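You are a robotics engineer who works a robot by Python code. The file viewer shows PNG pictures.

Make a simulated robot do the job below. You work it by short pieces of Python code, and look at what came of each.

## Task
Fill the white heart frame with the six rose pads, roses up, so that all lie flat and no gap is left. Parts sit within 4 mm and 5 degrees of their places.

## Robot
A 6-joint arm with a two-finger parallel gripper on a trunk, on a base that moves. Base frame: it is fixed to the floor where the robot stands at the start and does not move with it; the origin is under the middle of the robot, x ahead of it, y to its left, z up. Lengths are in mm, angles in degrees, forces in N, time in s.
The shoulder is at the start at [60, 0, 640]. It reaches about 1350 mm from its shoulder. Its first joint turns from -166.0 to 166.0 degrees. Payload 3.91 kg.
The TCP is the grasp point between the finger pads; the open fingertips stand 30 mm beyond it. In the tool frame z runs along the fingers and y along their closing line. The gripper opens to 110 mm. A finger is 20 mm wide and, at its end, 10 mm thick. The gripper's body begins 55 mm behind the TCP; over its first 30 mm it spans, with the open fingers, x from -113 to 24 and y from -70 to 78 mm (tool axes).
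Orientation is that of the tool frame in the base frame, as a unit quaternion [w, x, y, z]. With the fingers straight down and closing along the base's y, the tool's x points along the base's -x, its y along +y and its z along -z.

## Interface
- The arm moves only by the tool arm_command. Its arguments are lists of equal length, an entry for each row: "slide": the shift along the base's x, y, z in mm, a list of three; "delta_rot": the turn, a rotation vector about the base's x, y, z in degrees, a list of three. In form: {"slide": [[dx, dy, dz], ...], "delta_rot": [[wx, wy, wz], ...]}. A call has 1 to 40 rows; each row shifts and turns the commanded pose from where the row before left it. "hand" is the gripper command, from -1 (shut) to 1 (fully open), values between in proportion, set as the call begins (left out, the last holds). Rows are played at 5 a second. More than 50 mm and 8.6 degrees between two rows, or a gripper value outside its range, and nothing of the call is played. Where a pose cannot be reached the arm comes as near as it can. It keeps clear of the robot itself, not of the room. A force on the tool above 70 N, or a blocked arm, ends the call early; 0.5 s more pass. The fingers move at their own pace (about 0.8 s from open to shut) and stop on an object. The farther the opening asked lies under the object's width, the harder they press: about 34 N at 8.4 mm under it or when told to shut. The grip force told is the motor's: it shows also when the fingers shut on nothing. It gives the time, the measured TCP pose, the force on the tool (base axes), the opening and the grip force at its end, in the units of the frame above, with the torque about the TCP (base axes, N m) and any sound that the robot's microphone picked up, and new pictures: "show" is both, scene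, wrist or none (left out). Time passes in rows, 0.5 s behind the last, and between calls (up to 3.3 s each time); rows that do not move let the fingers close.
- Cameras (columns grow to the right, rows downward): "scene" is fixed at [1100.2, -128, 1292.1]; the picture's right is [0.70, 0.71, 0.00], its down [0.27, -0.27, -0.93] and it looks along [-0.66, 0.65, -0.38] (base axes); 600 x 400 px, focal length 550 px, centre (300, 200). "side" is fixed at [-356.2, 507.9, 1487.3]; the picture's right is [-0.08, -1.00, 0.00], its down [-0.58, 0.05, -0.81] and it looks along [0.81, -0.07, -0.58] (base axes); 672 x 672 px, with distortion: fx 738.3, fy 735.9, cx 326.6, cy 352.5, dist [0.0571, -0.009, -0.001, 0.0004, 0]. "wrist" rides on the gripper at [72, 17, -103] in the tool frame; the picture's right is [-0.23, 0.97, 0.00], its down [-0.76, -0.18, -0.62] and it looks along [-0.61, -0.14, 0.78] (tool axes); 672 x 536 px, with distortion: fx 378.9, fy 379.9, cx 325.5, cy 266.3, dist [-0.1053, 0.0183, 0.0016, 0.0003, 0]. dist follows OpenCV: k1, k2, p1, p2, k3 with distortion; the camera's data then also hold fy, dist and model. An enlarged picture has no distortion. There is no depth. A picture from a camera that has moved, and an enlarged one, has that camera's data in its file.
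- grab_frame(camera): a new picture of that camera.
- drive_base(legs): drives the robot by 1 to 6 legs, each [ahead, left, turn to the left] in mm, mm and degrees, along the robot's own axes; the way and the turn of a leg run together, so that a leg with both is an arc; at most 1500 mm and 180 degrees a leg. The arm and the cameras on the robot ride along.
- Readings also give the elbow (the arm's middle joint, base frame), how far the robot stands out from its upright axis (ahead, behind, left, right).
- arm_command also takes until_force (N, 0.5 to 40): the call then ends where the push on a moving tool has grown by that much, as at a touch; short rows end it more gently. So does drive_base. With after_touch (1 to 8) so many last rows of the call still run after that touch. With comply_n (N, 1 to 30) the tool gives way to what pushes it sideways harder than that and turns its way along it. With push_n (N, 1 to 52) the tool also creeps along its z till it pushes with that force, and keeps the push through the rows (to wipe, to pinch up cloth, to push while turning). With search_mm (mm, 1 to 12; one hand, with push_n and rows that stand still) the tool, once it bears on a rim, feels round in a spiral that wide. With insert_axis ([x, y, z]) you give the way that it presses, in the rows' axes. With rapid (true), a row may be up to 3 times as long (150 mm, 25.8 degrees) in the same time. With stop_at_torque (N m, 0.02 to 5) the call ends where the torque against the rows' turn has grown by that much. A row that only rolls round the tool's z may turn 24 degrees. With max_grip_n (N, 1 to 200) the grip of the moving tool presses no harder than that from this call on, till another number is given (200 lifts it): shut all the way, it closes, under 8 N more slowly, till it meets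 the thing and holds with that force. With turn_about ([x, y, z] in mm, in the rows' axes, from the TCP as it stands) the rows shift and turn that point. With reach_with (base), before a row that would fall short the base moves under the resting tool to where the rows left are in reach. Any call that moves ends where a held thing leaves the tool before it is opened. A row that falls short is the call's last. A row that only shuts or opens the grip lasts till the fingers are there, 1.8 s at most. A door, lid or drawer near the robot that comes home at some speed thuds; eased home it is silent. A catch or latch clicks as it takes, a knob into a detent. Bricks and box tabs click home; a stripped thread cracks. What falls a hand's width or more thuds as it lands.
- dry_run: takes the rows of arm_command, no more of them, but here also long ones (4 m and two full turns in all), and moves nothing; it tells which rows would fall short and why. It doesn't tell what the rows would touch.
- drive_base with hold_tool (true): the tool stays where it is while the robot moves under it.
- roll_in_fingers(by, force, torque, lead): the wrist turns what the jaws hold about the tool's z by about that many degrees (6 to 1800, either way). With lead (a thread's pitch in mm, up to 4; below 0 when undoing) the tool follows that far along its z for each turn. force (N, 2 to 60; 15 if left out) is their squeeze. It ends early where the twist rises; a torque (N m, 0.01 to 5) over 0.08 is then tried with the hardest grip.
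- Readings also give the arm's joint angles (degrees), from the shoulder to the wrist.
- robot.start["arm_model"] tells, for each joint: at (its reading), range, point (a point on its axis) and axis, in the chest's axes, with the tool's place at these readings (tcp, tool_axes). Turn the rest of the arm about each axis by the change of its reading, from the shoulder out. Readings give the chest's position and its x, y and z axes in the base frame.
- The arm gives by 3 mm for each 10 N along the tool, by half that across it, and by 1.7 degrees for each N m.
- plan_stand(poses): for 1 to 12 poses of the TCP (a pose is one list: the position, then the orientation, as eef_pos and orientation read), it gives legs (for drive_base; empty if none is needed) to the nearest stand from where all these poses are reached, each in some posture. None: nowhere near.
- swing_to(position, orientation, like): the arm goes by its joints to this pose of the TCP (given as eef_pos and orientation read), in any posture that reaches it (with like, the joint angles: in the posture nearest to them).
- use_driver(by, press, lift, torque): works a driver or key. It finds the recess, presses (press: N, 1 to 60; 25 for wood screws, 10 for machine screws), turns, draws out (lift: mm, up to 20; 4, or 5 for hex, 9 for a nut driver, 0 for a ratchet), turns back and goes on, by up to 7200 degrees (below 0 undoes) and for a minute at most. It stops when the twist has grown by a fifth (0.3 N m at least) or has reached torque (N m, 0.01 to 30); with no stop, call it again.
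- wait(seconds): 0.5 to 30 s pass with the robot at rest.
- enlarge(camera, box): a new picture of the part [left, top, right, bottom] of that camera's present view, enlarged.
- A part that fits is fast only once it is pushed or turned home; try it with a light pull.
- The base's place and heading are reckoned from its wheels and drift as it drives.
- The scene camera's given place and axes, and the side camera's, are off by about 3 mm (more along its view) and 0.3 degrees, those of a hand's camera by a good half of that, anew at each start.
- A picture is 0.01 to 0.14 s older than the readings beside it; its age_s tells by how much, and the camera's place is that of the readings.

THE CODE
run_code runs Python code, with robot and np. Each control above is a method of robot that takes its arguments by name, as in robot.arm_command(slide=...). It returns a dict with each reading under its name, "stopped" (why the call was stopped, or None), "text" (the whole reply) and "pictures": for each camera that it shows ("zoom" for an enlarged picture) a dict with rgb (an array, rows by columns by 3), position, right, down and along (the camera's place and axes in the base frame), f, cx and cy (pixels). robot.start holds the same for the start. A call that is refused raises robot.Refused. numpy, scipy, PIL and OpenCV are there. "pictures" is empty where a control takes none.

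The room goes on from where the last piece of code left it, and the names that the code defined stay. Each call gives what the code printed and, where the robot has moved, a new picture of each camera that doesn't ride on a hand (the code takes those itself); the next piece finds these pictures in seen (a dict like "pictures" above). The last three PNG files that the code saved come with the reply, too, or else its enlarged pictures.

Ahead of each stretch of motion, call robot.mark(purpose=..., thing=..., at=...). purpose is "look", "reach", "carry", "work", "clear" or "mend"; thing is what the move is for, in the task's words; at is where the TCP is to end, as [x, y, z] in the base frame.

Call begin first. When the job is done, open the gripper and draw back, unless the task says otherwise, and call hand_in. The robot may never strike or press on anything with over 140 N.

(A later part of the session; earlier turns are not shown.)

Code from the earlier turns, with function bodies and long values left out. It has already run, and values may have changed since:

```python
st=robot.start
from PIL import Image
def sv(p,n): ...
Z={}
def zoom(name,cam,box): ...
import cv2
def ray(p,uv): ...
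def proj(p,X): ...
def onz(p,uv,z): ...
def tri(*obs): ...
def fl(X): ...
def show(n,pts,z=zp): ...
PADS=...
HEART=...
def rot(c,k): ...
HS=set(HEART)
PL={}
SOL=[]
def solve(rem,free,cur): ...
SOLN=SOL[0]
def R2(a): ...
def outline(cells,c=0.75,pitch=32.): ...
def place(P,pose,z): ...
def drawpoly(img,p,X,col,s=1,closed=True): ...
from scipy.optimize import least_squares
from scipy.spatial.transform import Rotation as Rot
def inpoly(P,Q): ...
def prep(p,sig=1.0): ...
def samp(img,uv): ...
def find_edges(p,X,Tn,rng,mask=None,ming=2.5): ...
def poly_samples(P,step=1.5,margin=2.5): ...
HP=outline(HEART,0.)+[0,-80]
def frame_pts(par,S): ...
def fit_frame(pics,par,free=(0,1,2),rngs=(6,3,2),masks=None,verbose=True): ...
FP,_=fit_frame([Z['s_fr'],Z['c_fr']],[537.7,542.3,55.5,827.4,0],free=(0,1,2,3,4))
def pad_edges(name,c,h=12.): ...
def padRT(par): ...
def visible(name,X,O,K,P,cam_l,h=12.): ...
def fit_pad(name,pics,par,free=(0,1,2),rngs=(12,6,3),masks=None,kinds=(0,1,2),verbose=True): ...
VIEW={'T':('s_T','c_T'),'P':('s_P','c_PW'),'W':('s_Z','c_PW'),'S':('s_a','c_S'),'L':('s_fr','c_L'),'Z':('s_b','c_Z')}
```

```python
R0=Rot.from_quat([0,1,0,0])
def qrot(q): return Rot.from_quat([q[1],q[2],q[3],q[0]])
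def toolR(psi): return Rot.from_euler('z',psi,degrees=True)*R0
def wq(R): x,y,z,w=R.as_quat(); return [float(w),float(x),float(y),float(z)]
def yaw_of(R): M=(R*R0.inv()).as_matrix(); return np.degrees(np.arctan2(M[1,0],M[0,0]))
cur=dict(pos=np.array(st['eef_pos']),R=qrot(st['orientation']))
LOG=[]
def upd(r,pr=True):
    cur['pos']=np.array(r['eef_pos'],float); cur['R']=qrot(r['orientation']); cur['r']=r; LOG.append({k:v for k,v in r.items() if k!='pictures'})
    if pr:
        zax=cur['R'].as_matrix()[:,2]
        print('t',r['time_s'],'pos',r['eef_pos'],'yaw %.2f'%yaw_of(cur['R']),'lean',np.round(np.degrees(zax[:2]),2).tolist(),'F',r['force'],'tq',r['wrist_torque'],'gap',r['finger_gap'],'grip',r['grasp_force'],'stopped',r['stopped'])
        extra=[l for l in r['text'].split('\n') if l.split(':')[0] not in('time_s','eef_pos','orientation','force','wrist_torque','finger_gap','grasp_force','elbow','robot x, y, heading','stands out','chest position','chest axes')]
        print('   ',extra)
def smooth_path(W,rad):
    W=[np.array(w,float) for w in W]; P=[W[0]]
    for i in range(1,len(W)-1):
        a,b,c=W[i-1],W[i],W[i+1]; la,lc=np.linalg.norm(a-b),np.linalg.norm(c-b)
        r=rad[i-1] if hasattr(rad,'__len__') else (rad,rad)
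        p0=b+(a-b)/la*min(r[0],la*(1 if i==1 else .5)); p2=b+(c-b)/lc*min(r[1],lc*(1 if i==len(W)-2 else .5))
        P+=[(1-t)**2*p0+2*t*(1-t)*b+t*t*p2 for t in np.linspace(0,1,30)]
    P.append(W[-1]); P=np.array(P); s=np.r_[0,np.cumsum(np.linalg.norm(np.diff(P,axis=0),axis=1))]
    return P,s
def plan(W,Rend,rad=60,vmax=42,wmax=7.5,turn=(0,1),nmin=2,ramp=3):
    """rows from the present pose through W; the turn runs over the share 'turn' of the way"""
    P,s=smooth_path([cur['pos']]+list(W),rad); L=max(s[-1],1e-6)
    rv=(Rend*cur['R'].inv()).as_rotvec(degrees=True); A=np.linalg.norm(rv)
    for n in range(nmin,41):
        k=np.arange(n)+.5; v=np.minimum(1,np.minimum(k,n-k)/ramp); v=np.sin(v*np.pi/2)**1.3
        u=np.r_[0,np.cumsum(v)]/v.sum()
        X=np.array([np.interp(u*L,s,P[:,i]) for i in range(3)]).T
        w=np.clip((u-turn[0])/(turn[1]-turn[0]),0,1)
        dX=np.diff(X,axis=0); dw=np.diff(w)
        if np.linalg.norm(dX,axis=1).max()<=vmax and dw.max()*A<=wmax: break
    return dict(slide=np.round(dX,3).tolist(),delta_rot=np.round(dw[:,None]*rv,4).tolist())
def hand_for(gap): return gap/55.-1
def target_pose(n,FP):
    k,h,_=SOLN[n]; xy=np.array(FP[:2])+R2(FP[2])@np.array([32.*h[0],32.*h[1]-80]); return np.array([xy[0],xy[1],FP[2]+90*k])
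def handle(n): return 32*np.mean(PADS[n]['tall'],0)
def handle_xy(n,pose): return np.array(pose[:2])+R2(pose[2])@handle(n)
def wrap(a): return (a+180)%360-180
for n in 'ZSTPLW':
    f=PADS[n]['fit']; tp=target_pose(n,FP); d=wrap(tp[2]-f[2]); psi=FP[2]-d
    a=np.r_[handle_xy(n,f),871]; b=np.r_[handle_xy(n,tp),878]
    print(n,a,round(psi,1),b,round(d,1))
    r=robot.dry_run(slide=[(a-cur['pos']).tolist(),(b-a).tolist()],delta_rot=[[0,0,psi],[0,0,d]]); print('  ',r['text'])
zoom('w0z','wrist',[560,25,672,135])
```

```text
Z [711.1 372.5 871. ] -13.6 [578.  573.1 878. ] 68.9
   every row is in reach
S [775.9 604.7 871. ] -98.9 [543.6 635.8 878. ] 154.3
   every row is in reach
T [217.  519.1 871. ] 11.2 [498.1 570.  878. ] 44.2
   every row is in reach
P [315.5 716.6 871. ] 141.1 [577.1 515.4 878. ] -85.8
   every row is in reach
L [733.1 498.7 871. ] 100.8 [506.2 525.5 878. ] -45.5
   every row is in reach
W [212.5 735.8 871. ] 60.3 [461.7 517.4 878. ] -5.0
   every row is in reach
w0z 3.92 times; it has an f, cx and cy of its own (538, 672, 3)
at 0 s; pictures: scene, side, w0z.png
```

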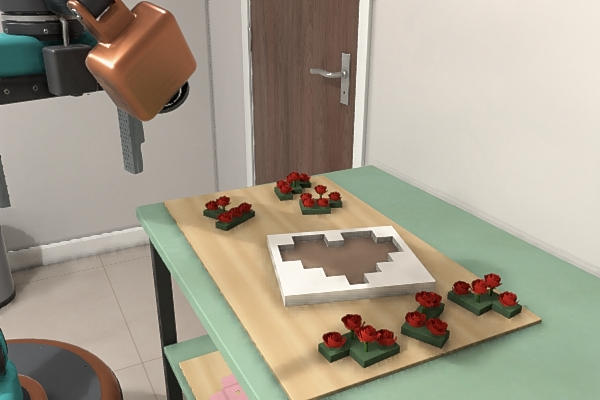

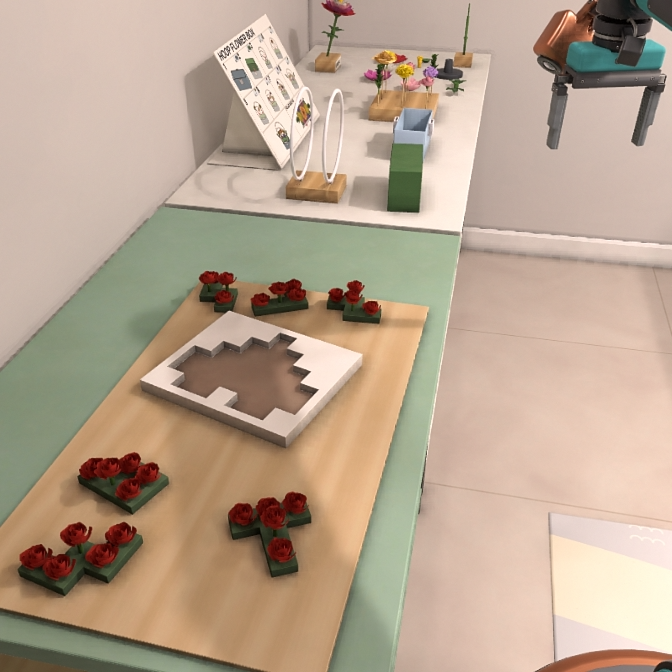

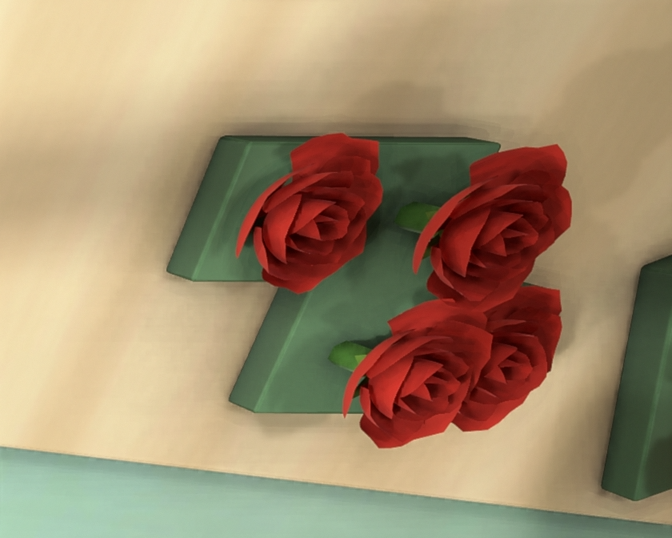

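```python
WP={}
def wzoom(name,X,pad=12):
    """enlarged wrist picture round the 3d points X"""
    p=WP['full']; uv=proj(p,X); l,t=uv.min(0)-pad; r_,b=uv.max(0)+pad
    box=[int(max(0,l)),int(max(0,t)),int(min(672,r_)),int(min(536,b))]
    q=robot.enlarge(camera='wrist',box=box)['pictures']['zoom']; q['tool']=(cur['pos'].copy(),cur['R']); WP[name]=q; return q
def wfull(name):
    q=robot.grab_frame(camera='wrist')['pictures']['wrist']; q['tool']=(cur['pos'].copy(),cur['R']); WP['full']=q; WP[name]=q; return q
n='Z'; f=PADS[n]['fit']; g=np.r_[handle_xy(n,f),871]
robot.mark(purpose='reach',thing='Z-shaped rose pad',at=g.tolist())
rows=plan([g+[0,0,130],g+[0,0,45]],toolR(-13.6),rad=[(200,80)],turn=(0,.85))
print(len(rows['slide']))
upd(robot.arm_command(**rows,hand=hand_for(48)))
p=wfull('Z_h_full'); sv(p,'w.png')
q=wzoom('Z_h',place(outline(PADS[n]['cells']),f,815),25); sv(q,'wz.png')
```

```text
13
t 3.7 pos [708.3, 369.7, 916.2] yaw -13.44 lean [-0.01, -0.11] F [1.0, 0.0, -0.2] tq [0.02, -0.01, -0.04] gap 48.4 grip 0.1 stopped None
    ['joint angles: [-29.1, 13.7, 0.0, 89.0, 0.4, 76.5, 42.4]', "joints allow a turn about the tool's z of: [130.0, -210.0]"]
at 4 s; pictures: scene, side, w.png, wz.png
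```

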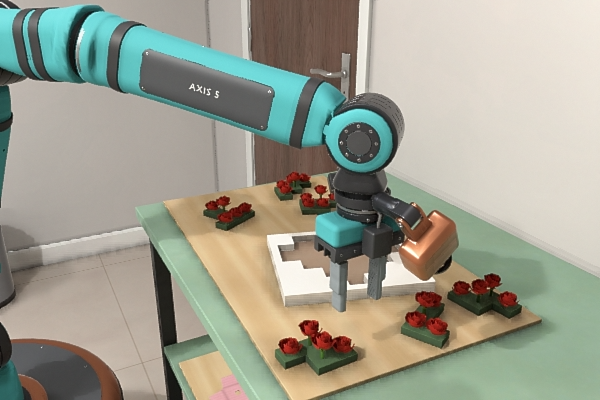

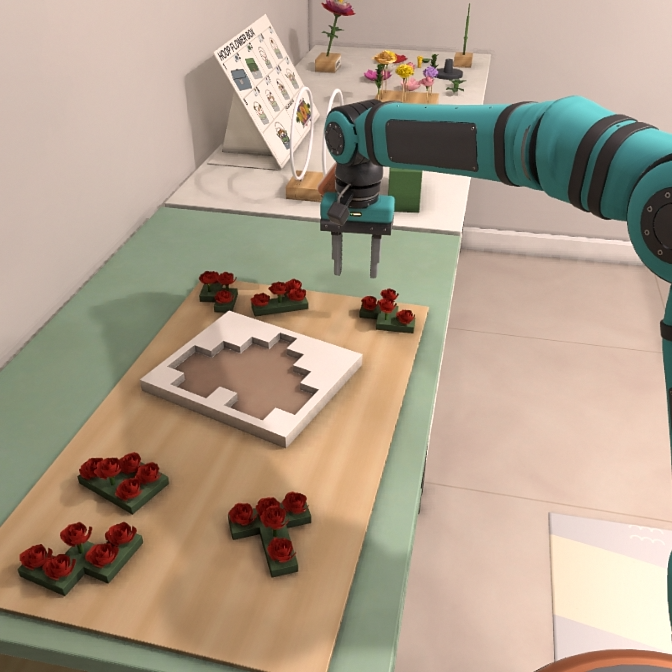

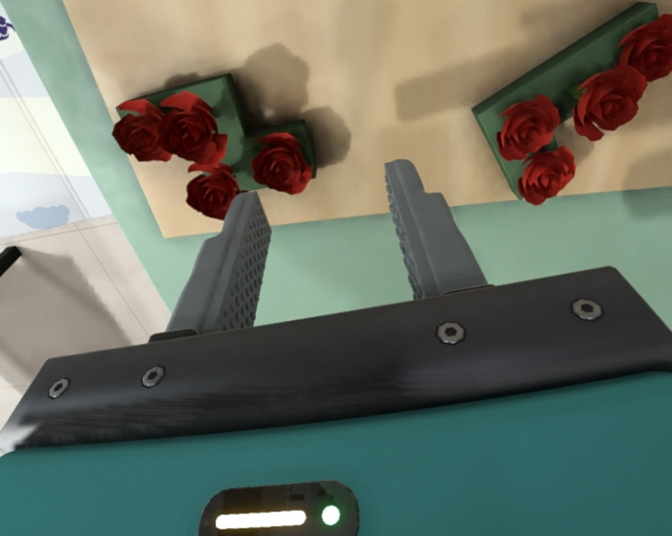

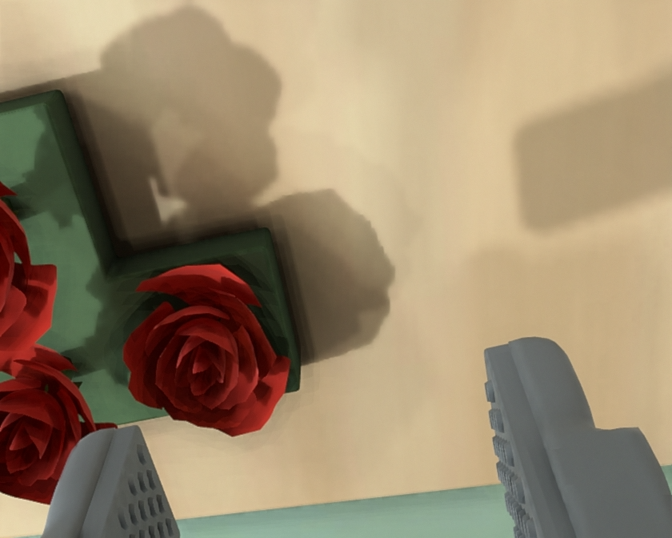

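```python
zoom('s_b2','side',[330,255,450,355]); zoom('c_Z2','scene',[265,308,365,375])
print(onz(WP['Z_h_full'],(231,74),820),onz(WP['Z_h_full'],(304,121),820),onz(WP['Z_h_full'],(311,177),820),onz(WP['Z_h_full'],(116,105),820))
def diffimg(a,b): return np.abs(cv2.GaussianBlur(a.astype(np.float32),(0,0),1)-cv2.GaussianBlur(b.astype(np.float32),(0,0),1)).sum(2)
d=diffimg(st['pictures']['side']['rgb'],seen['side']['rgb'])
Image.fromarray(np.clip(d*2,0,255).astype(np.uint8)).save('d.png')
```

```text
s_b2 5.61 times; it has an f, cx and cy of its own (672, 672, 3)
c_Z2 5.97 times; it has an f, cx and cy of its own (400, 600, 3)
[654. 343. 820.] [691.3 363.9 820. ] [721.3 352.2 820. ] [637.2 280.4 820. ]
at 4 s; pictures: s_b2.png, c_Z2.png, d.png
```

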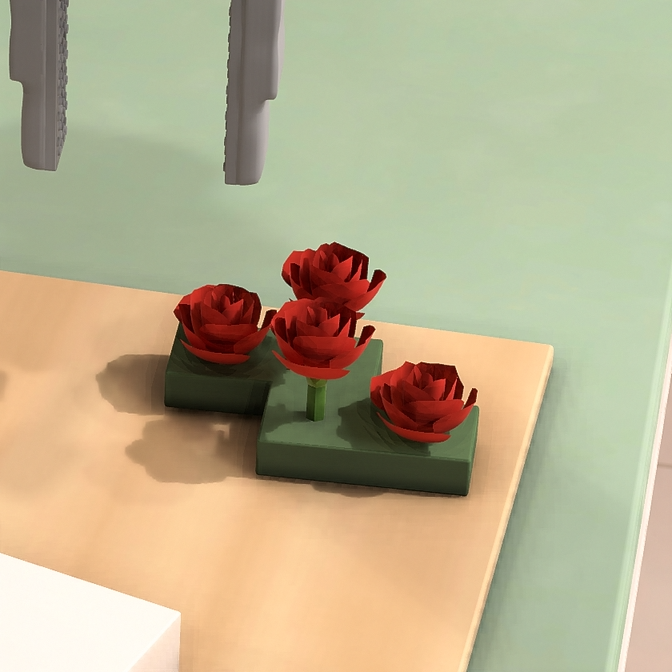

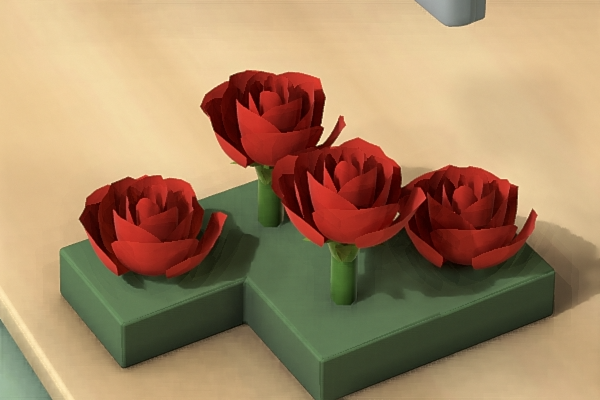

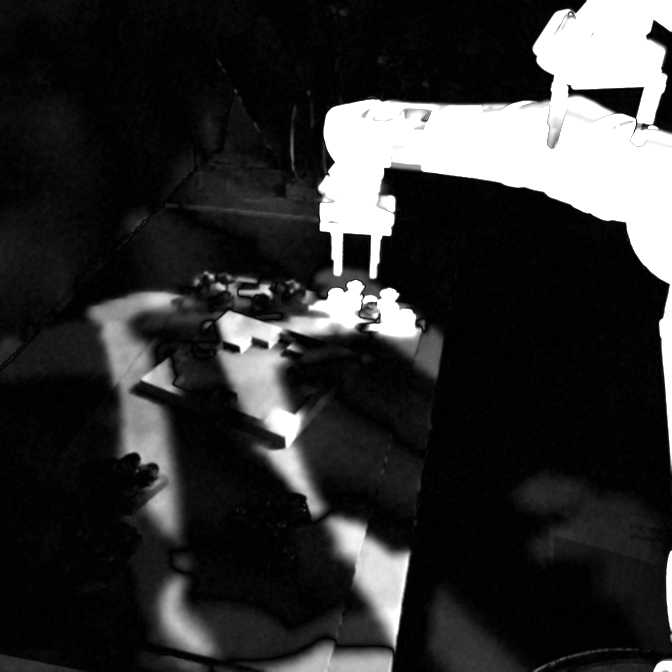

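```python
A=onz(Z['s_b2'],(256,444),818.3); print(A)
o=A[:2]-R2(-12)@np.array([-15.3,47.3])
par=[o[0],o[1],-12,818.3,0,0,.7,12]
par,_=fit_pad('Z',[Z['s_b2'],Z['c_Z2']],par,free=(0,1,2,3),rngs=(20,12,6,3))
PADS['Z']['fit']=par
p=wfull('Z_h_full'); print(p['position'],p['age_s'], cur['pos']+cur['R'].apply([72,17,-103]))
r=robot.grab_frame(camera='wrist'); print(r['text'])
q=wzoom('Z_h',place(outline(PADS['Z']['cells']),par,815),20)
def ov_pad(img,p,name,par,obs=None,s=1):
    R,t=padRT(par); P=outline(PADS[name]['cells'],par[6])
    drawpoly(img,p,np.c_[P,np.zeros(len(P))]@R.T+t,(0,255,255),s)
    if obs is not None:
        for m in obs[1][obs[3]]: cv2.circle(img,tuple(np.round((m+.5)*s-.5).astype(int)),1,(255,255,0),-1)
pw,obs=fit_pad('Z',[q],par,free=(0,1,2,3),rngs=(30,15,8,4))
img=cv2.resize(q['rgb'],None,fx=1.5,fy=1.5,interpolation=cv2.INTER_CUBIC); ov_pad(img,q,'Z',pw,obs[0],1.5); Image.fromarray(img).save('wz.png')
L=PADS['L']['fit']; qL=wzoom('L_fromZ',place(outline(PADS['L']['cells']),L,815),20)
pl,obs=fit_pad('L',[qL],L,free=(0,1,2,3),rngs=(20,12,6,3)); print(L)
img=cv2.resize(qL['rgb'],None,fx=1.5,fy=1.5,interpolation=cv2.INTER_CUBIC); ov_pad(img,qL,'L',pl,obs[0],1.5); Image.fromarray(img).save('wl.png')
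```

```text
[650.9 343.  818.3]
Z [655.27, 293.01, -15.16, 818.25, 0.0, 0.0, 0.7, 12.0] n 483 medres 0.81
[ 640.6  402.3 1020. ] 0.03 [ 642.2  403.2 1019.1]
taken
Z [656.15, 293.31, -14.06, 817.47, 0.0, 0.0, 0.7, 12.0] n 192 medres 0.81
L [739.89, 464.88, 10.75, 821.05, 0.0, 0.0, 0.72, 11.96] n 234 medres 0.39
[739.1 467.3  10.8 818.5   0.    0.    0.7  12. ]
at 4 s; pictures: wz.png, wl.png
```

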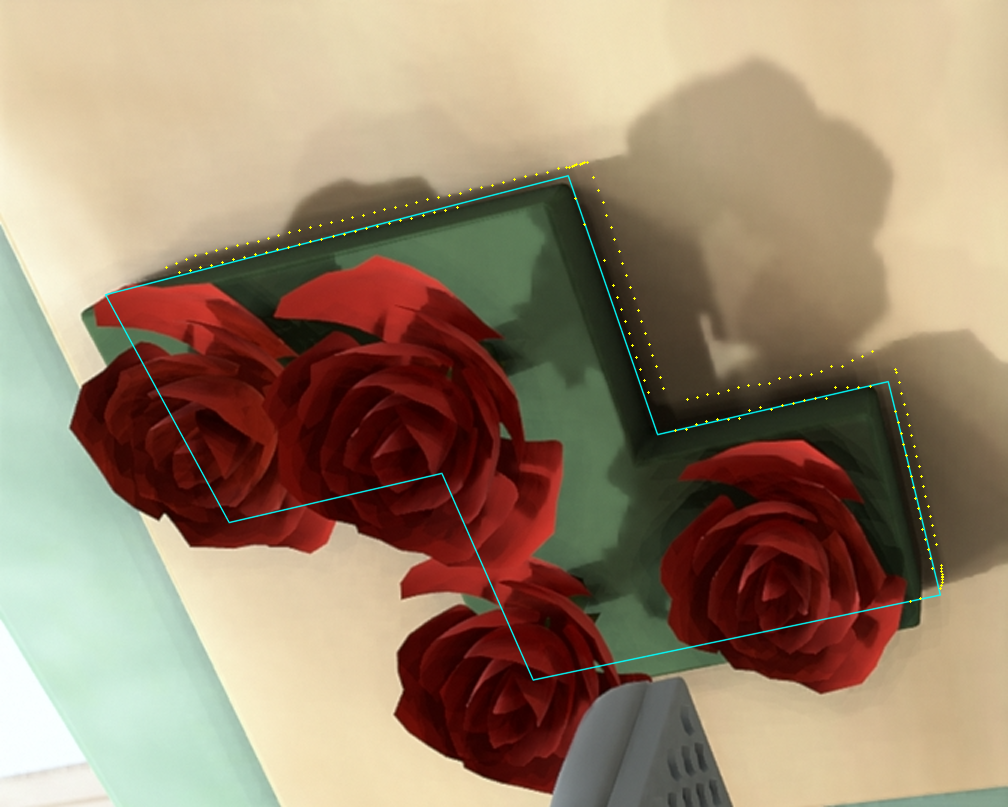

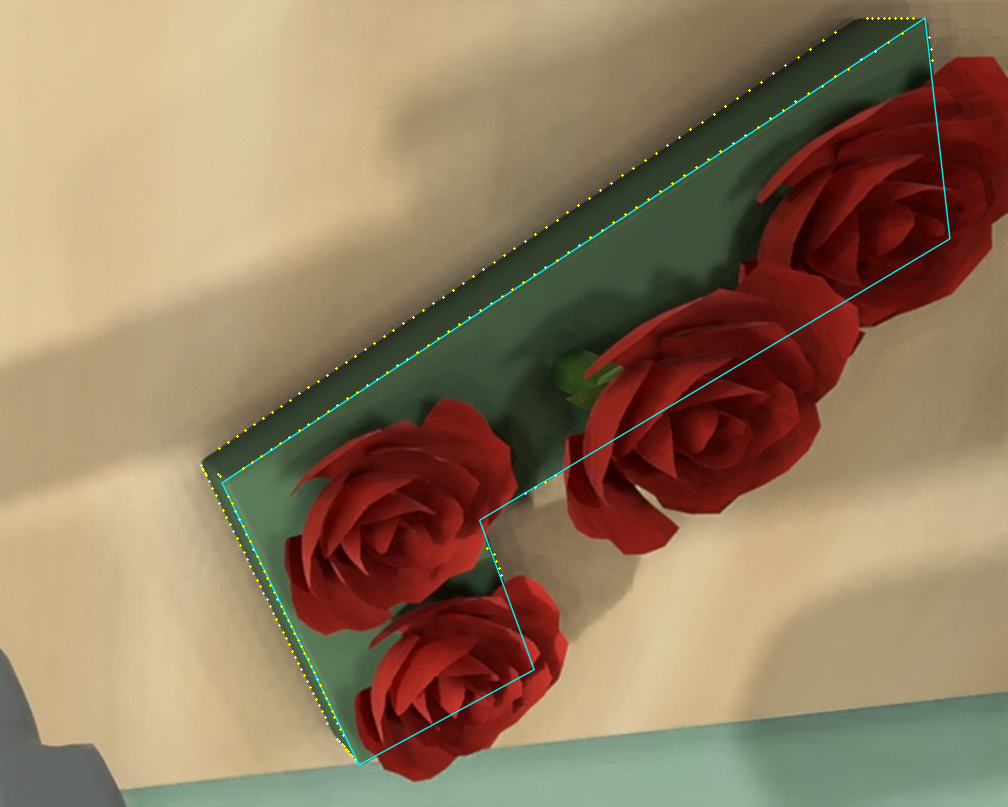

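```python
print(cur['r']['text'])
def prep(p,sig=1.0):
    if '_f' not in p:
        im=cv2.GaussianBlur(p['rgb'].astype(np.float32),(0,0),sig); r,g,b=[im[...,i] for i in range(3)]
        ch=(g-r)/(g+r+8); li=np.log(im.sum(2)+25)
        p['_f']=np.dstack([ch*220,li*28,(g-b)/(g+b+8)*40]).astype(np.float32)
        p['_red']=cv2.dilate(((r>1.9*g+4)&(r>25)).astype(np.uint8),np.ones((9,9),np.uint8))
    return p['_f']
par,_=fit_pad('Z',[Z['s_b2'],Z['c_Z2']],PADS['Z']['fit'],free=(0,1,2,3),rngs=(6,3))
i0=par.copy(); i0[1]-=2.4; i0[0]+=.8; i0[3]=821
pw,obs=fit_pad('Z',[q],i0,free=(0,1,2,3),rngs=(15,8,4))
img=cv2.resize(q['rgb'],None,fx=1.5,fy=1.5,interpolation=cv2.INTER_CUBIC); ov_pad(img,q,'Z',pw,obs[0],1.5); Image.fromarray(img).save('wz.png')
pl,obs=fit_pad('L',[qL],pl,free=(0,1,2,3),rngs=(6,3))
pz0,_=fit_pad('Z',[Z['w0z']],[688.1,345.2,-13.6,820,0,0,.7,12],free=(0,1,2),rngs=(15,8,4))
for nm,p,pos,R in(('start',st['pictures']['wrist'],np.array(st['eef_pos']),qrot(st['orientation'])),('now',WP['Z_h_full'],cur['pos'],cur['R'])):
    print(nm,np.round(R.inv().apply(p['position']-pos),2).tolist(),np.round(R.inv().apply([p['right'],p['down'],p['along']]),4).tolist())
```

```text
time_s: 3.7
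eef_pos: [708.3, 369.7, 916.2]
orientation: [0.0, 0.117, 0.993, -0.001]
force: [1.0, 0.0, -0.2]
wrist_torque: [0.02, -0.01, -0.04]
finger_gap: 48.4
grasp_force: 0.1
joint angles: [-29.1, 13.7, 0.0, 89.0, 0.4, 76.5, 42.4]
elbow: [220.7, 88.8, 1206.5]
joints allow a turn about the tool's z of: [130.0, -210.0]
robot x, y, heading: [1.0, -1.8, 0.1]
stands out: [831.0, 304.0, 434.0, 304.0]
chest position: [67.2, 12.0, 642.8]
chest axes: [[1.0, -0.0007, -0.0094], [0.0006, 0.9999, -0.0149], [0.0094, 0.0149, 0.9998]]
Z [655.23, 292.91, -15.22, 818.51, 0.0, 0.0, 0.7, 12.0] n 423 medres 0.86
Z [656.42, 290.59, -14.99, 821.4, 0.0, 0.0, 0.7, 12.0] n 172 medres 0.42
L [740.29, 465.19, 10.82, 820.76, 0.0, 0.0, 0.72, 11.96] n 146 medres 0.11
Z [687.69, 342.69, -13.5, 820.0, 0.0, 0.0, 0.7, 12.0] n 127 medres 0.19
start [73.8, 15.19, -104.23] [[-0.2262, 0.9741, -0.0007], [-0.7622, -0.1775, -0.6225], [-0.6066, -0.1401, 0.7826]]
now [73.4, 15.77, -103.85] [[-0.2277, 0.9737, -0.0003], [-0.761, -0.1781, -0.6239], [-0.6075, -0.1418, 0.7815]]
at 4 s; pictures: wz.png
```

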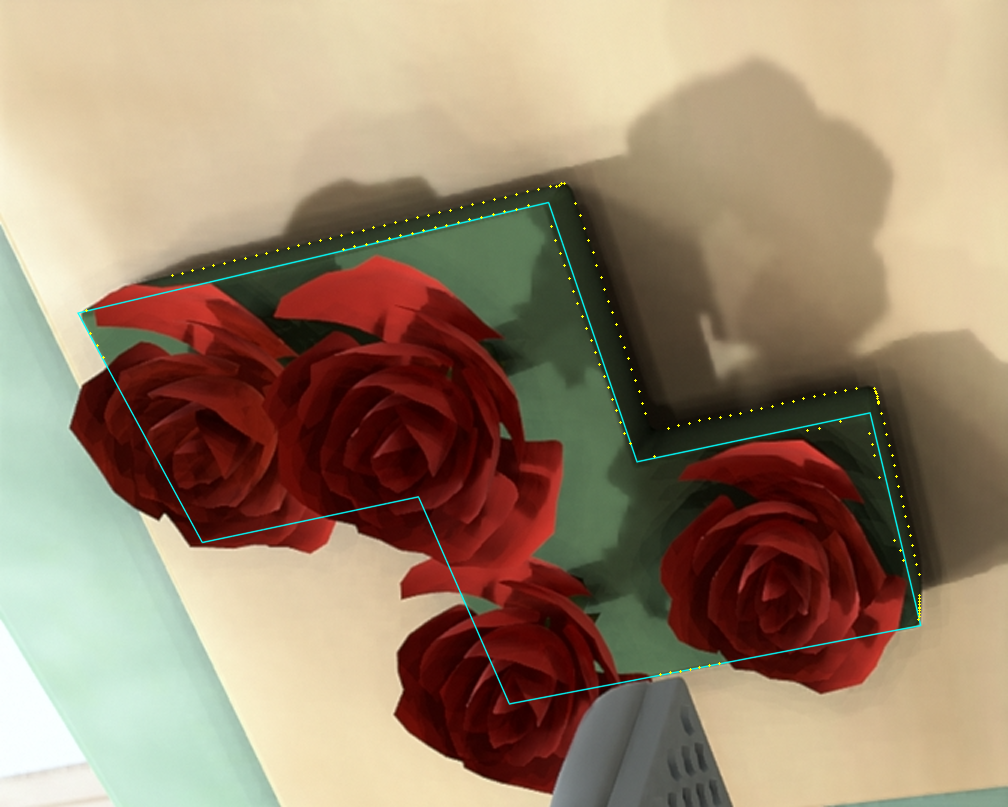

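```python
def wbox(name,box):
    q=robot.enlarge(camera='wrist',box=box)['pictures']['zoom']; q['tool']=(cur['pos'].copy(),cur['R']); WP[name]=q; return q
a=wbox('fl',[190,175,302,265]); b=wbox('fr',[350,145,462,235])
for nm,p in(('fl',a),('fr',b)):
    img=p['rgb'].copy(); g=cur['r']['finger_gap']/2
    for sgn in(-1,1):
        X=np.array([[10,sgn*g,0],[10,sgn*g,30],[-10,sgn*g,30],[-10,sgn*g,0]]); drawpoly(img,p,cur['pos']+cur['R'].apply(X),(255,0,0),1,False)
        X=np.array([[10,sgn*g,30],[10,sgn*(g+10),30],[10,sgn*(g+10),0]]); drawpoly(img,p,cur['pos']+cur['R'].apply(X),(255,0,0),1,False)
    Image.fromarray(img).save(nm+'.png')
zoom('s_f','side',[300,190,412,302]); 
```

```text
s_f 6.01 times; it has an f, cx and cy of its own (672, 672, 3)
at 4 s; pictures: fl.png, fr.png, s_f.png
```

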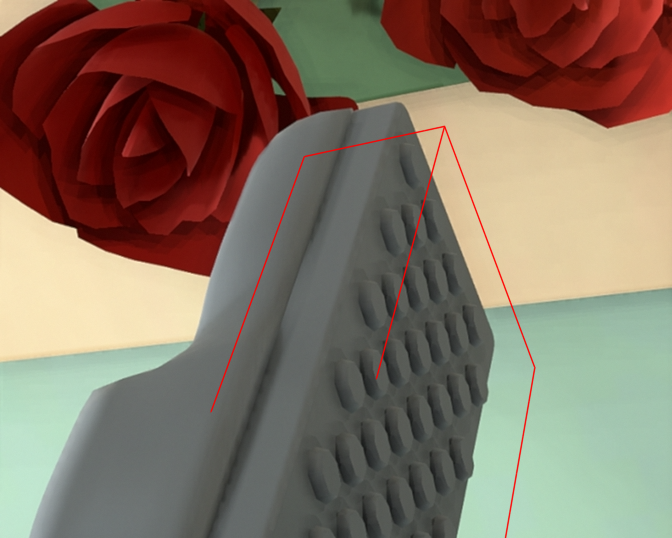

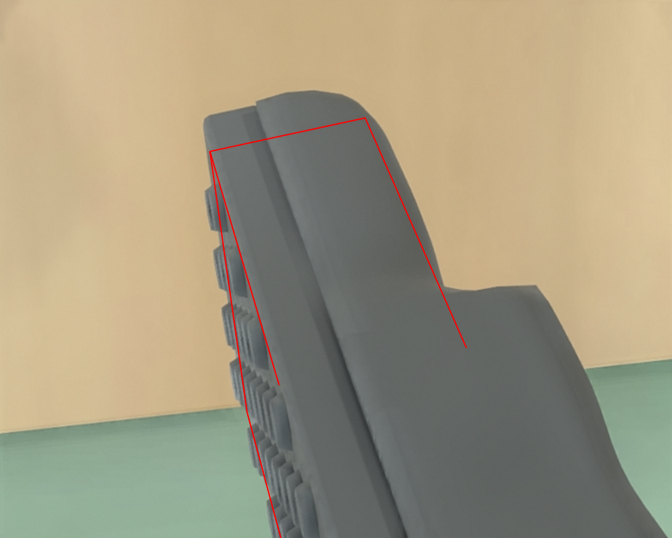

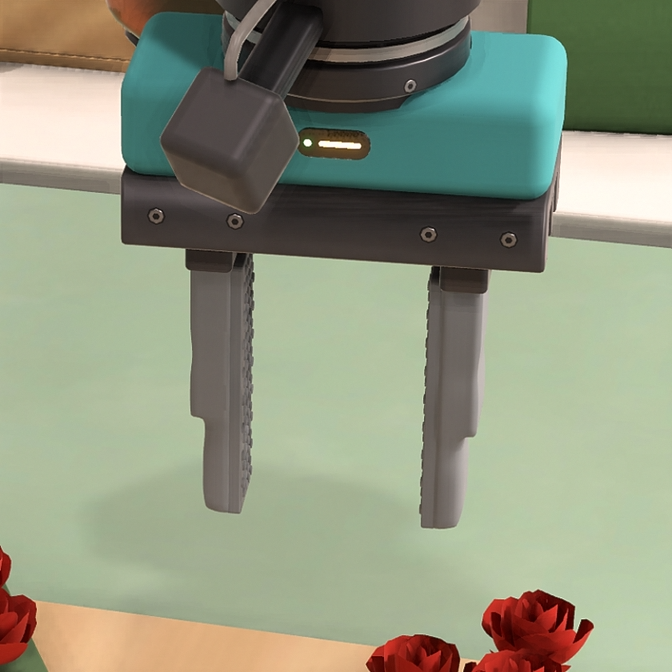

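```python
def toolcam(p):
    pos,R=p['tool']; q={k:v for k,v in p.items()}; Ri=R.inv()
    q['position']=Ri.apply(p['position']-pos)
    for k in('right','down','along'): q[k]=Ri.apply(p[k])
    return q
ta,tb=toolcam(WP['fl']),toolcam(WP['fr'])
for z in(28,30,32):
    print(z,onz(ta,(402,102),z),onz(ta,(494,340),z),onz(tb,(204,115),z))
s0=dict(st['pictures']['wrist']); s0['tool']=(np.array(st['eef_pos']),qrot(st['orientation'])); t0=toolcam(s0)
im=s0['rgb']; Image.fromarray(np.hstack([cv2.resize(im[195:265,150:220],None,fx=8,fy=8,interpolation=cv2.INTER_CUBIC),cv2.resize(im[130:200,455:525],None,fx=8,fy=8,interpolation=cv2.INTER_CUBIC)])).save('tips0.png')
tf=toolcam(WP['Z_h_full'])
for z in(-60,-64,-68):
    print(z,[onz(tf,uv,z) for uv in[(59,387),(153,376),(451,332),(587,309)]])
sf=Z['s_f']
for uv in[(241,513),(420,528)]:
    o,d=ray(sf,uv); Ri=cur['R'].inv(); o=Ri.apply(o-cur['pos']); d=Ri.apply(d); print('side cam, tool frame',o+d*(10-o[0])/d[0])
```

```text
28 [ 13.2 -25.7  28. ] [ -5.9 -25.7  28. ] [13.4 24.1 28. ]
30 [ 12.3 -26.3  30. ] [ -7.1 -26.3  30. ] [12.5 24.2 30. ]
32 [ 11.4 -27.   32. ] [ -8.3 -26.9  32. ] [11.6 24.3 32. ]
-60 [array([ 20.1, -55.8, -60. ]), array([ 20. , -32.2, -60. ]), array([ 20.1,  25.8, -60. ]), array([ 20. ,  49.5, -60. ])]
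-64 [array([ 25. , -49.3, -64. ]), array([ 24.8, -27.8, -64. ]), array([ 24.9,  24.9, -64. ]), array([ 24.9,  46.4, -64. ])]
-68 [array([ 29.9, -42.8, -68. ]), array([ 29.7, -23.4, -68. ]), array([ 29.8,  24. , -68. ]), array([ 29.7,  43.4, -68. ])]
side cam, tool frame [10.  25.9 33.9]
side cam, tool frame [ 10.  -23.5  34.4]
at 4 s; pictures: tips0.png
```

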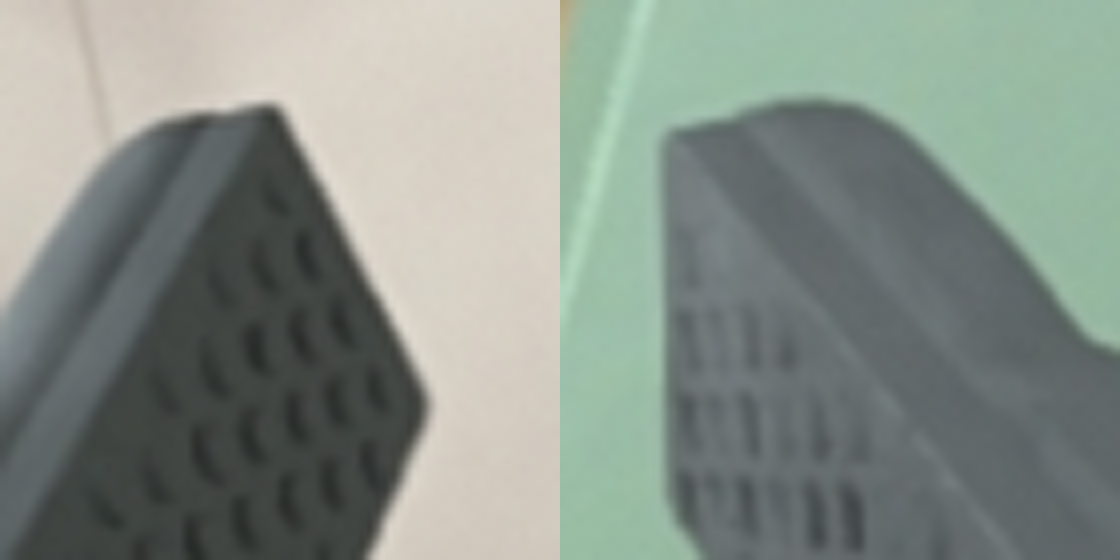

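```python
np.set_printoptions(precision=2,suppress=True)
for z in(27,28,29,30,31):
    a,b,c,d=onz(t0,(183.9,207.6),z),onz(t0,(467.4,146.2),z),onz(ta,(402,102),z),onz(tb,(204,115),z)
    print(z,a,b,'dgap',round((b[1]-a[1])-(d[1]-c[1]),2),'mid',round((a[1]+b[1])/2,2),round((c[1]+d[1])/2,2))
```

```text
27 [ 14.17 -56.74  27.  ] [14.39 54.13 27.  ] dgap 61.48 mid -1.31 -0.7
28 [ 13.71 -57.29  28.  ] [13.94 54.43 28.  ] dgap 61.95 mid -1.43 -0.83
29 [ 13.26 -57.84  29.  ] [13.48 54.72 29.  ] dgap 62.42 mid -1.56 -0.96
30 [ 12.8  -58.39  30.  ] [13.03 55.02 30.  ] dgap 62.88 mid -1.68 -1.08
31 [ 12.35 -58.94  31.  ] [12.58 55.32 31.  ] dgap 63.35 mid -1.81 -1.21
at 4 s; pictures: none, as the robot has not moved
```

```python
CAMD=np.array([-2.8,1.1,1.2])
def fixcam(q):
    q['tool']=(cur['pos'].copy(),cur['R']); q['pos_raw']=np.array(q['position']); q['position']=q['pos_raw']+cur['R'].apply(CAMD); return q
def wfull(name):
    q=fixcam(robot.grab_frame(camera='wrist')['pictures']['wrist']); WP['full']=q; WP[name]=q; return q
def wbox(name,box):
    q=fixcam(robot.enlarge(camera='wrist',box=box)['pictures']['zoom']); WP[name]=q; return q
def wzoom(name,X,pad=12):
    uv=proj(WP['full'],X); l,t=uv.min(0)-pad; r_,b=uv.max(0)+pad
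    return wbox(name,[int(max(0,l)),int(max(0,t)),int(min(672,r_)),int(min(536,b))])
def gripmask(p,gap,grow=2.0):
    """mask of the fingers and the palm in a wrist picture"""
    pos,R=p['tool']; m=np.zeros(p['rgb'].shape[:2],np.uint8); g=gap/2
    def box(x0,x1,y0,y1,z0,z1):
        X=np.array([[x,y,z] for x in(x0,x1) for y in np.linspace(y0,y1,5) for z in(z0,z1)])
        uv=np.clip(proj(p,pos+R.apply(X)),-5000,5000); cv2.fillConvexPoly(m,cv2.convexHull(np.round(uv).astype(np.int32)),1)
    for s in(-1,1):
        box(-10-grow,10+grow,s*(g-grow),s*(g+11+grow),-55,30+grow); box(-11-grow,11+grow,s*(g-grow),s*(g+15+grow),-55,6+grow)
    box(-24,24+1,-64,64,-66,-54)
    return m
def show_pad(q,name,par,obs,fn='wz.png',s=1.5):
    img=cv2.resize(q['rgb'],None,fx=s,fy=s,interpolation=cv2.INTER_CUBIC); ov_pad(img,q,name,par,obs,s); Image.fromarray(img).save(fn)
def look_pad(n,par,tag,free=(0,1,2,3),rngs=(20,12,6,3)):
    wfull(tag+'_full'); R,t=padRT(par); P=outline(PADS[n]['cells'])
    q=wzoom(tag,np.r_[np.c_[P,np.zeros(len(P))],np.c_[P,np.full(len(P),-12)]]@R.T+t,14); q['mask']=gripmask(q,cur['r']['finger_gap'])
    pw,obs=fit_pad(n,[q],par,free=free,rngs=rngs,masks=[q['mask']]); show_pad(q,n,pw,obs[0]); return pw
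zp_=np.array([659.4,291.0,-15.0,820.3,0,0,.7,12])
g=np.r_[handle_xy('Z',zp_),871]
robot.mark(purpose='reach',thing='Z-shaped rose pad',at=g.tolist())
tgt=g+[0,0,26]
rows=plan([g+[0,0,40],tgt],toolR(-15.0),rad=[(40,14)],vmax=20,ramp=2)
print(len(rows['slide']),tgt)
upd(robot.arm_command(**rows))
zp_=look_pad('Z',zp_,'Z_h2'); print(handle_xy('Z',zp_)); sv(WP['full'],'w.png')
```

```text
5 [683.14 317.77 897.  ]
t 5.2 pos [684.7, 319.7, 898.6] yaw -15.29 lean [0.02, 0.11] F [1.1, -0.9, 0.2] tq [0.01, -0.02, -0.02] gap 48.4 grip 0.1 stopped None
    ['joint angles: [-26.2, 9.7, 0.0, 96.3, 0.6, 73.1, 41.3]', "joints allow a turn about the tool's z of: [130.0, -210.0]"]
Z [659.36, 292.41, -15.19, 819.84, 0.0, 0.0, 0.7, 12.0] n 178 medres 0.38
[683.19 319.1 ]
at 5 s; pictures: scene, side, wz.png, w.png
```

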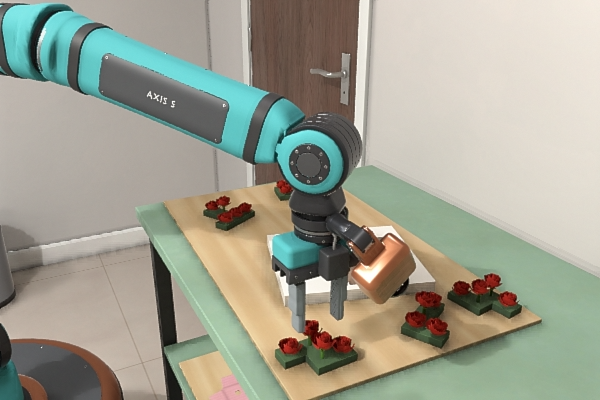

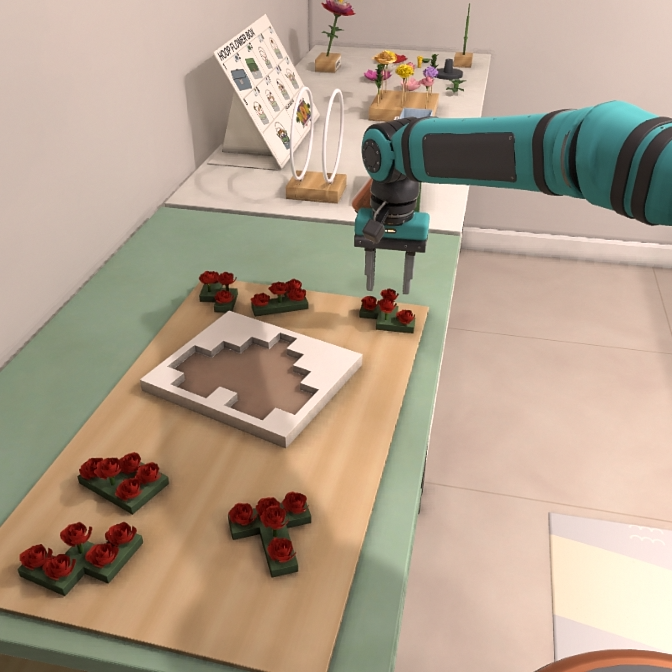

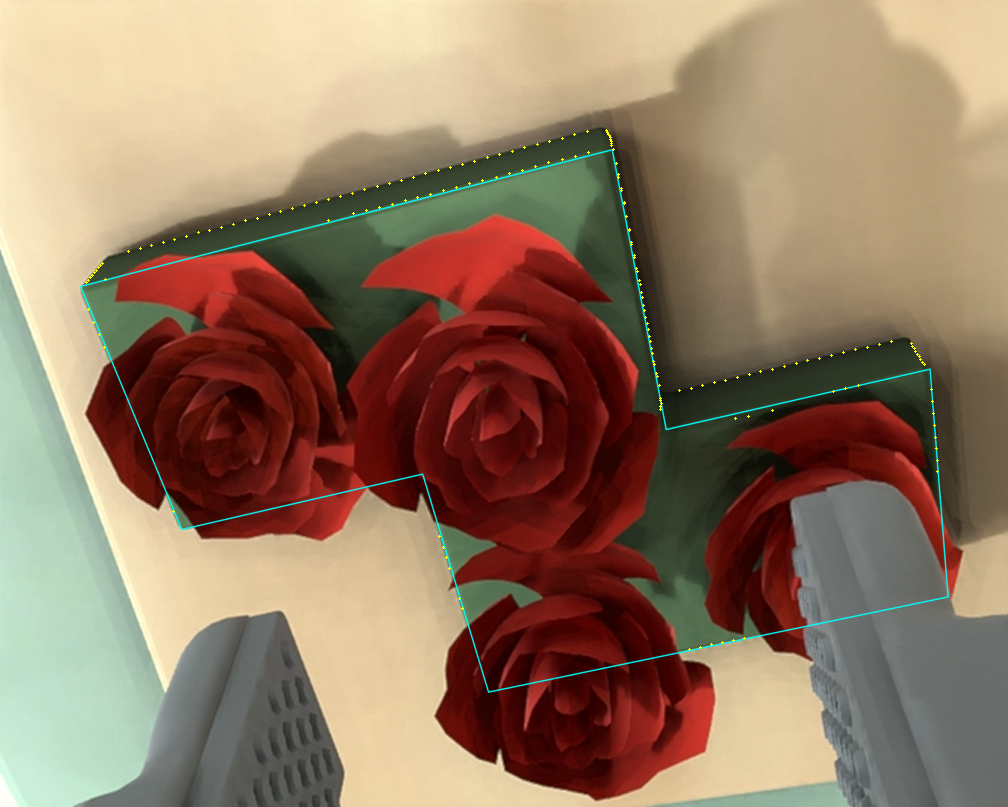

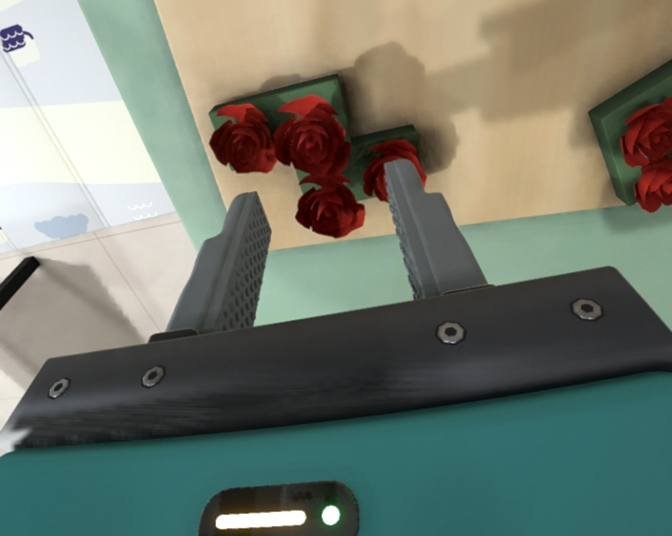

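```python
g=np.r_[handle_xy('Z',zp_),871.0]
rows=plan([g],toolR(zp_[2]),vmax=12,ramp=1.5); print(len(rows['slide']),g)
upd(robot.arm_command(**rows,until_force=6))
zp2=look_pad('Z',zp_,'Z_g'); print(handle_xy('Z',zp2), cur['R'].inv().apply(np.r_[handle_xy('Z',zp2),zp2[3]]-cur['pos']))
if cur['r']['stopped'] is None and abs(cur['pos'][2]-871)<2:
    upd(robot.arm_command(slide=[[0,0,0]],delta_rot=[[0,0,0]],hand=-1,max_grip_n=18))
    zp3=look_pad('Z',zp2,'Z_g2'); print(handle_xy('Z',zp3), cur['R'].inv().apply(np.r_[handle_xy('Z',zp3),zp3[3]]-cur['pos']))
    zoom('c_t','scene',[265,285,385,375])
```

```text
4 [683.19 319.1  871.  ]
t 7.2 pos [683.2, 318.5, 872.0] yaw -15.29 lean [0.0, 0.0] F [0.9, 0.3, 1.3] tq [-0.02, 0.02, -0.03] gap 48.4 grip 0.1 stopped stopped in row 4: the force on the tool changed by as much as was asked; the commanded pose now lies on the row's line, as far along as the tool got
    ['joint angles: [-26.3, 10.2, 0.0, 98.5, 0.5, 70.5, 41.3]', "joints allow a turn about the tool's z of: [130.0, -210.0]", "stopped in row 4: the force on the tool changed by as much as was asked; the commanded pose now lies on the row's line, as far along as the tool got"]
Z [660.05, 291.73, -15.12, 819.33, 0.0, 0.0, 0.7, 12.0] n 164 medres 0.32
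[683.85 318.45] [-0.64  0.12 52.67]
at 7 s; pictures: scene, side, wz.png
```

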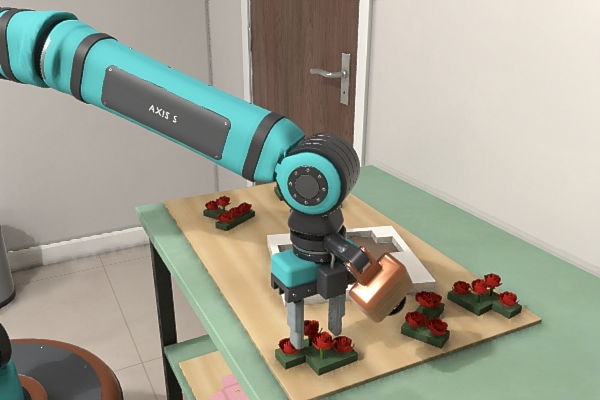

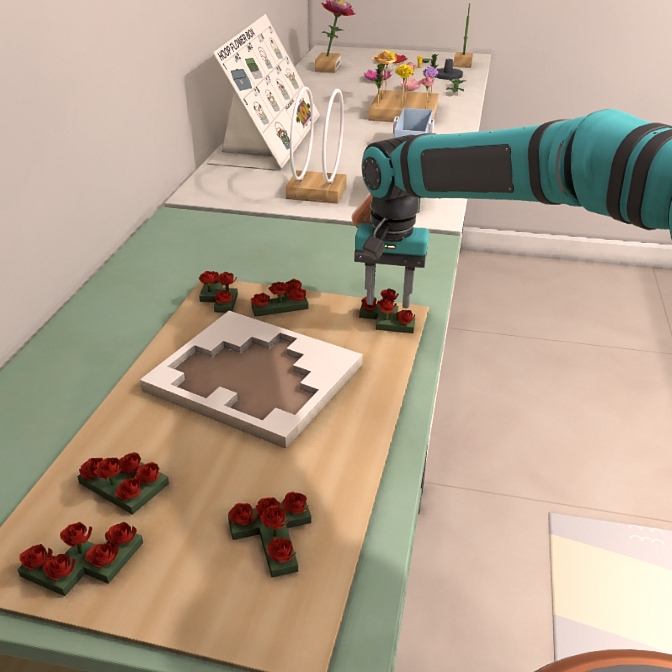

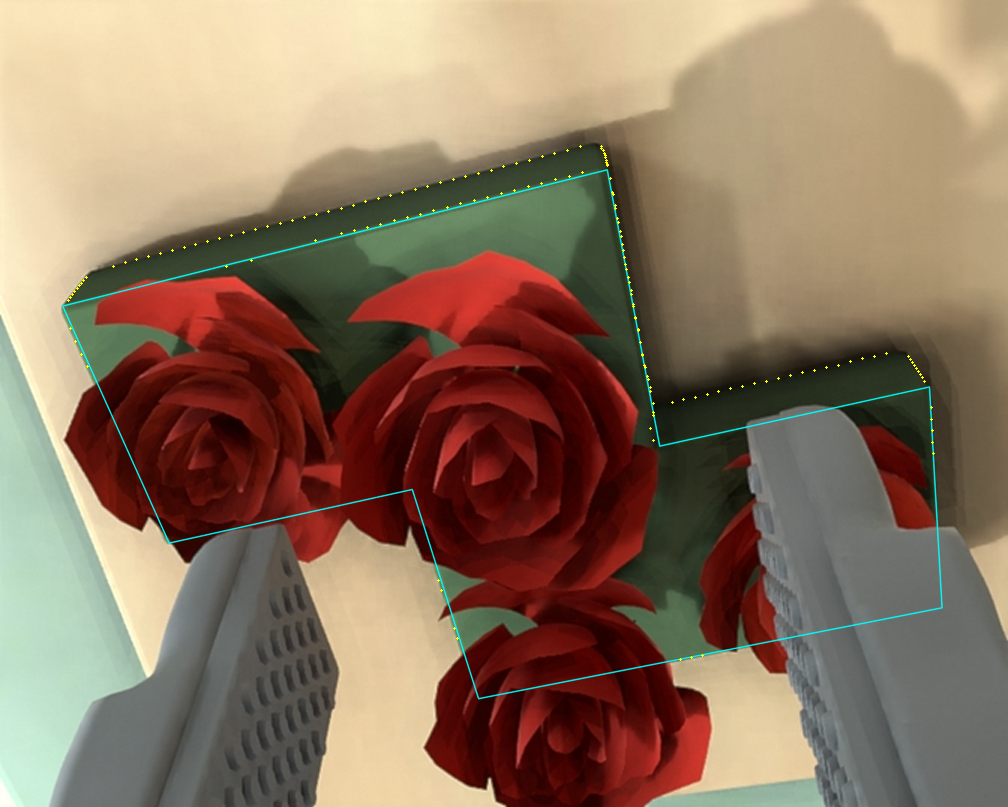

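```python
a=zoom('c_t','scene',[265,305,365,372]); b=zoom('s_t','side',[340,250,440,350])
for nm,p,ff in(('c_t',a,PADS['Z']['fit']),):
    s=2; img=cv2.resize(p['rgb'],None,fx=s,fy=s,interpolation=cv2.INTER_CUBIC)
    for t in PADS['Z']['cells']:
        c=place(np.array([t])*32.,ff,ff[3])[0]
        for h in range(0,50,10):
            uv=proj(p,c+[0,0,h])[0]*s; cv2.circle(img,tuple(np.round(uv).astype(int)),3,(255,255,0),-1)
    Image.fromarray(img).save('c_t.png')
```

```text
c_t 5.97 times; it has an f, cx and cy of its own (400, 600, 3)
s_t 6.71 times; it has an f, cx and cy of its own (672, 672, 3)
at 7 s; pictures: s_t.png, c_t.png
```

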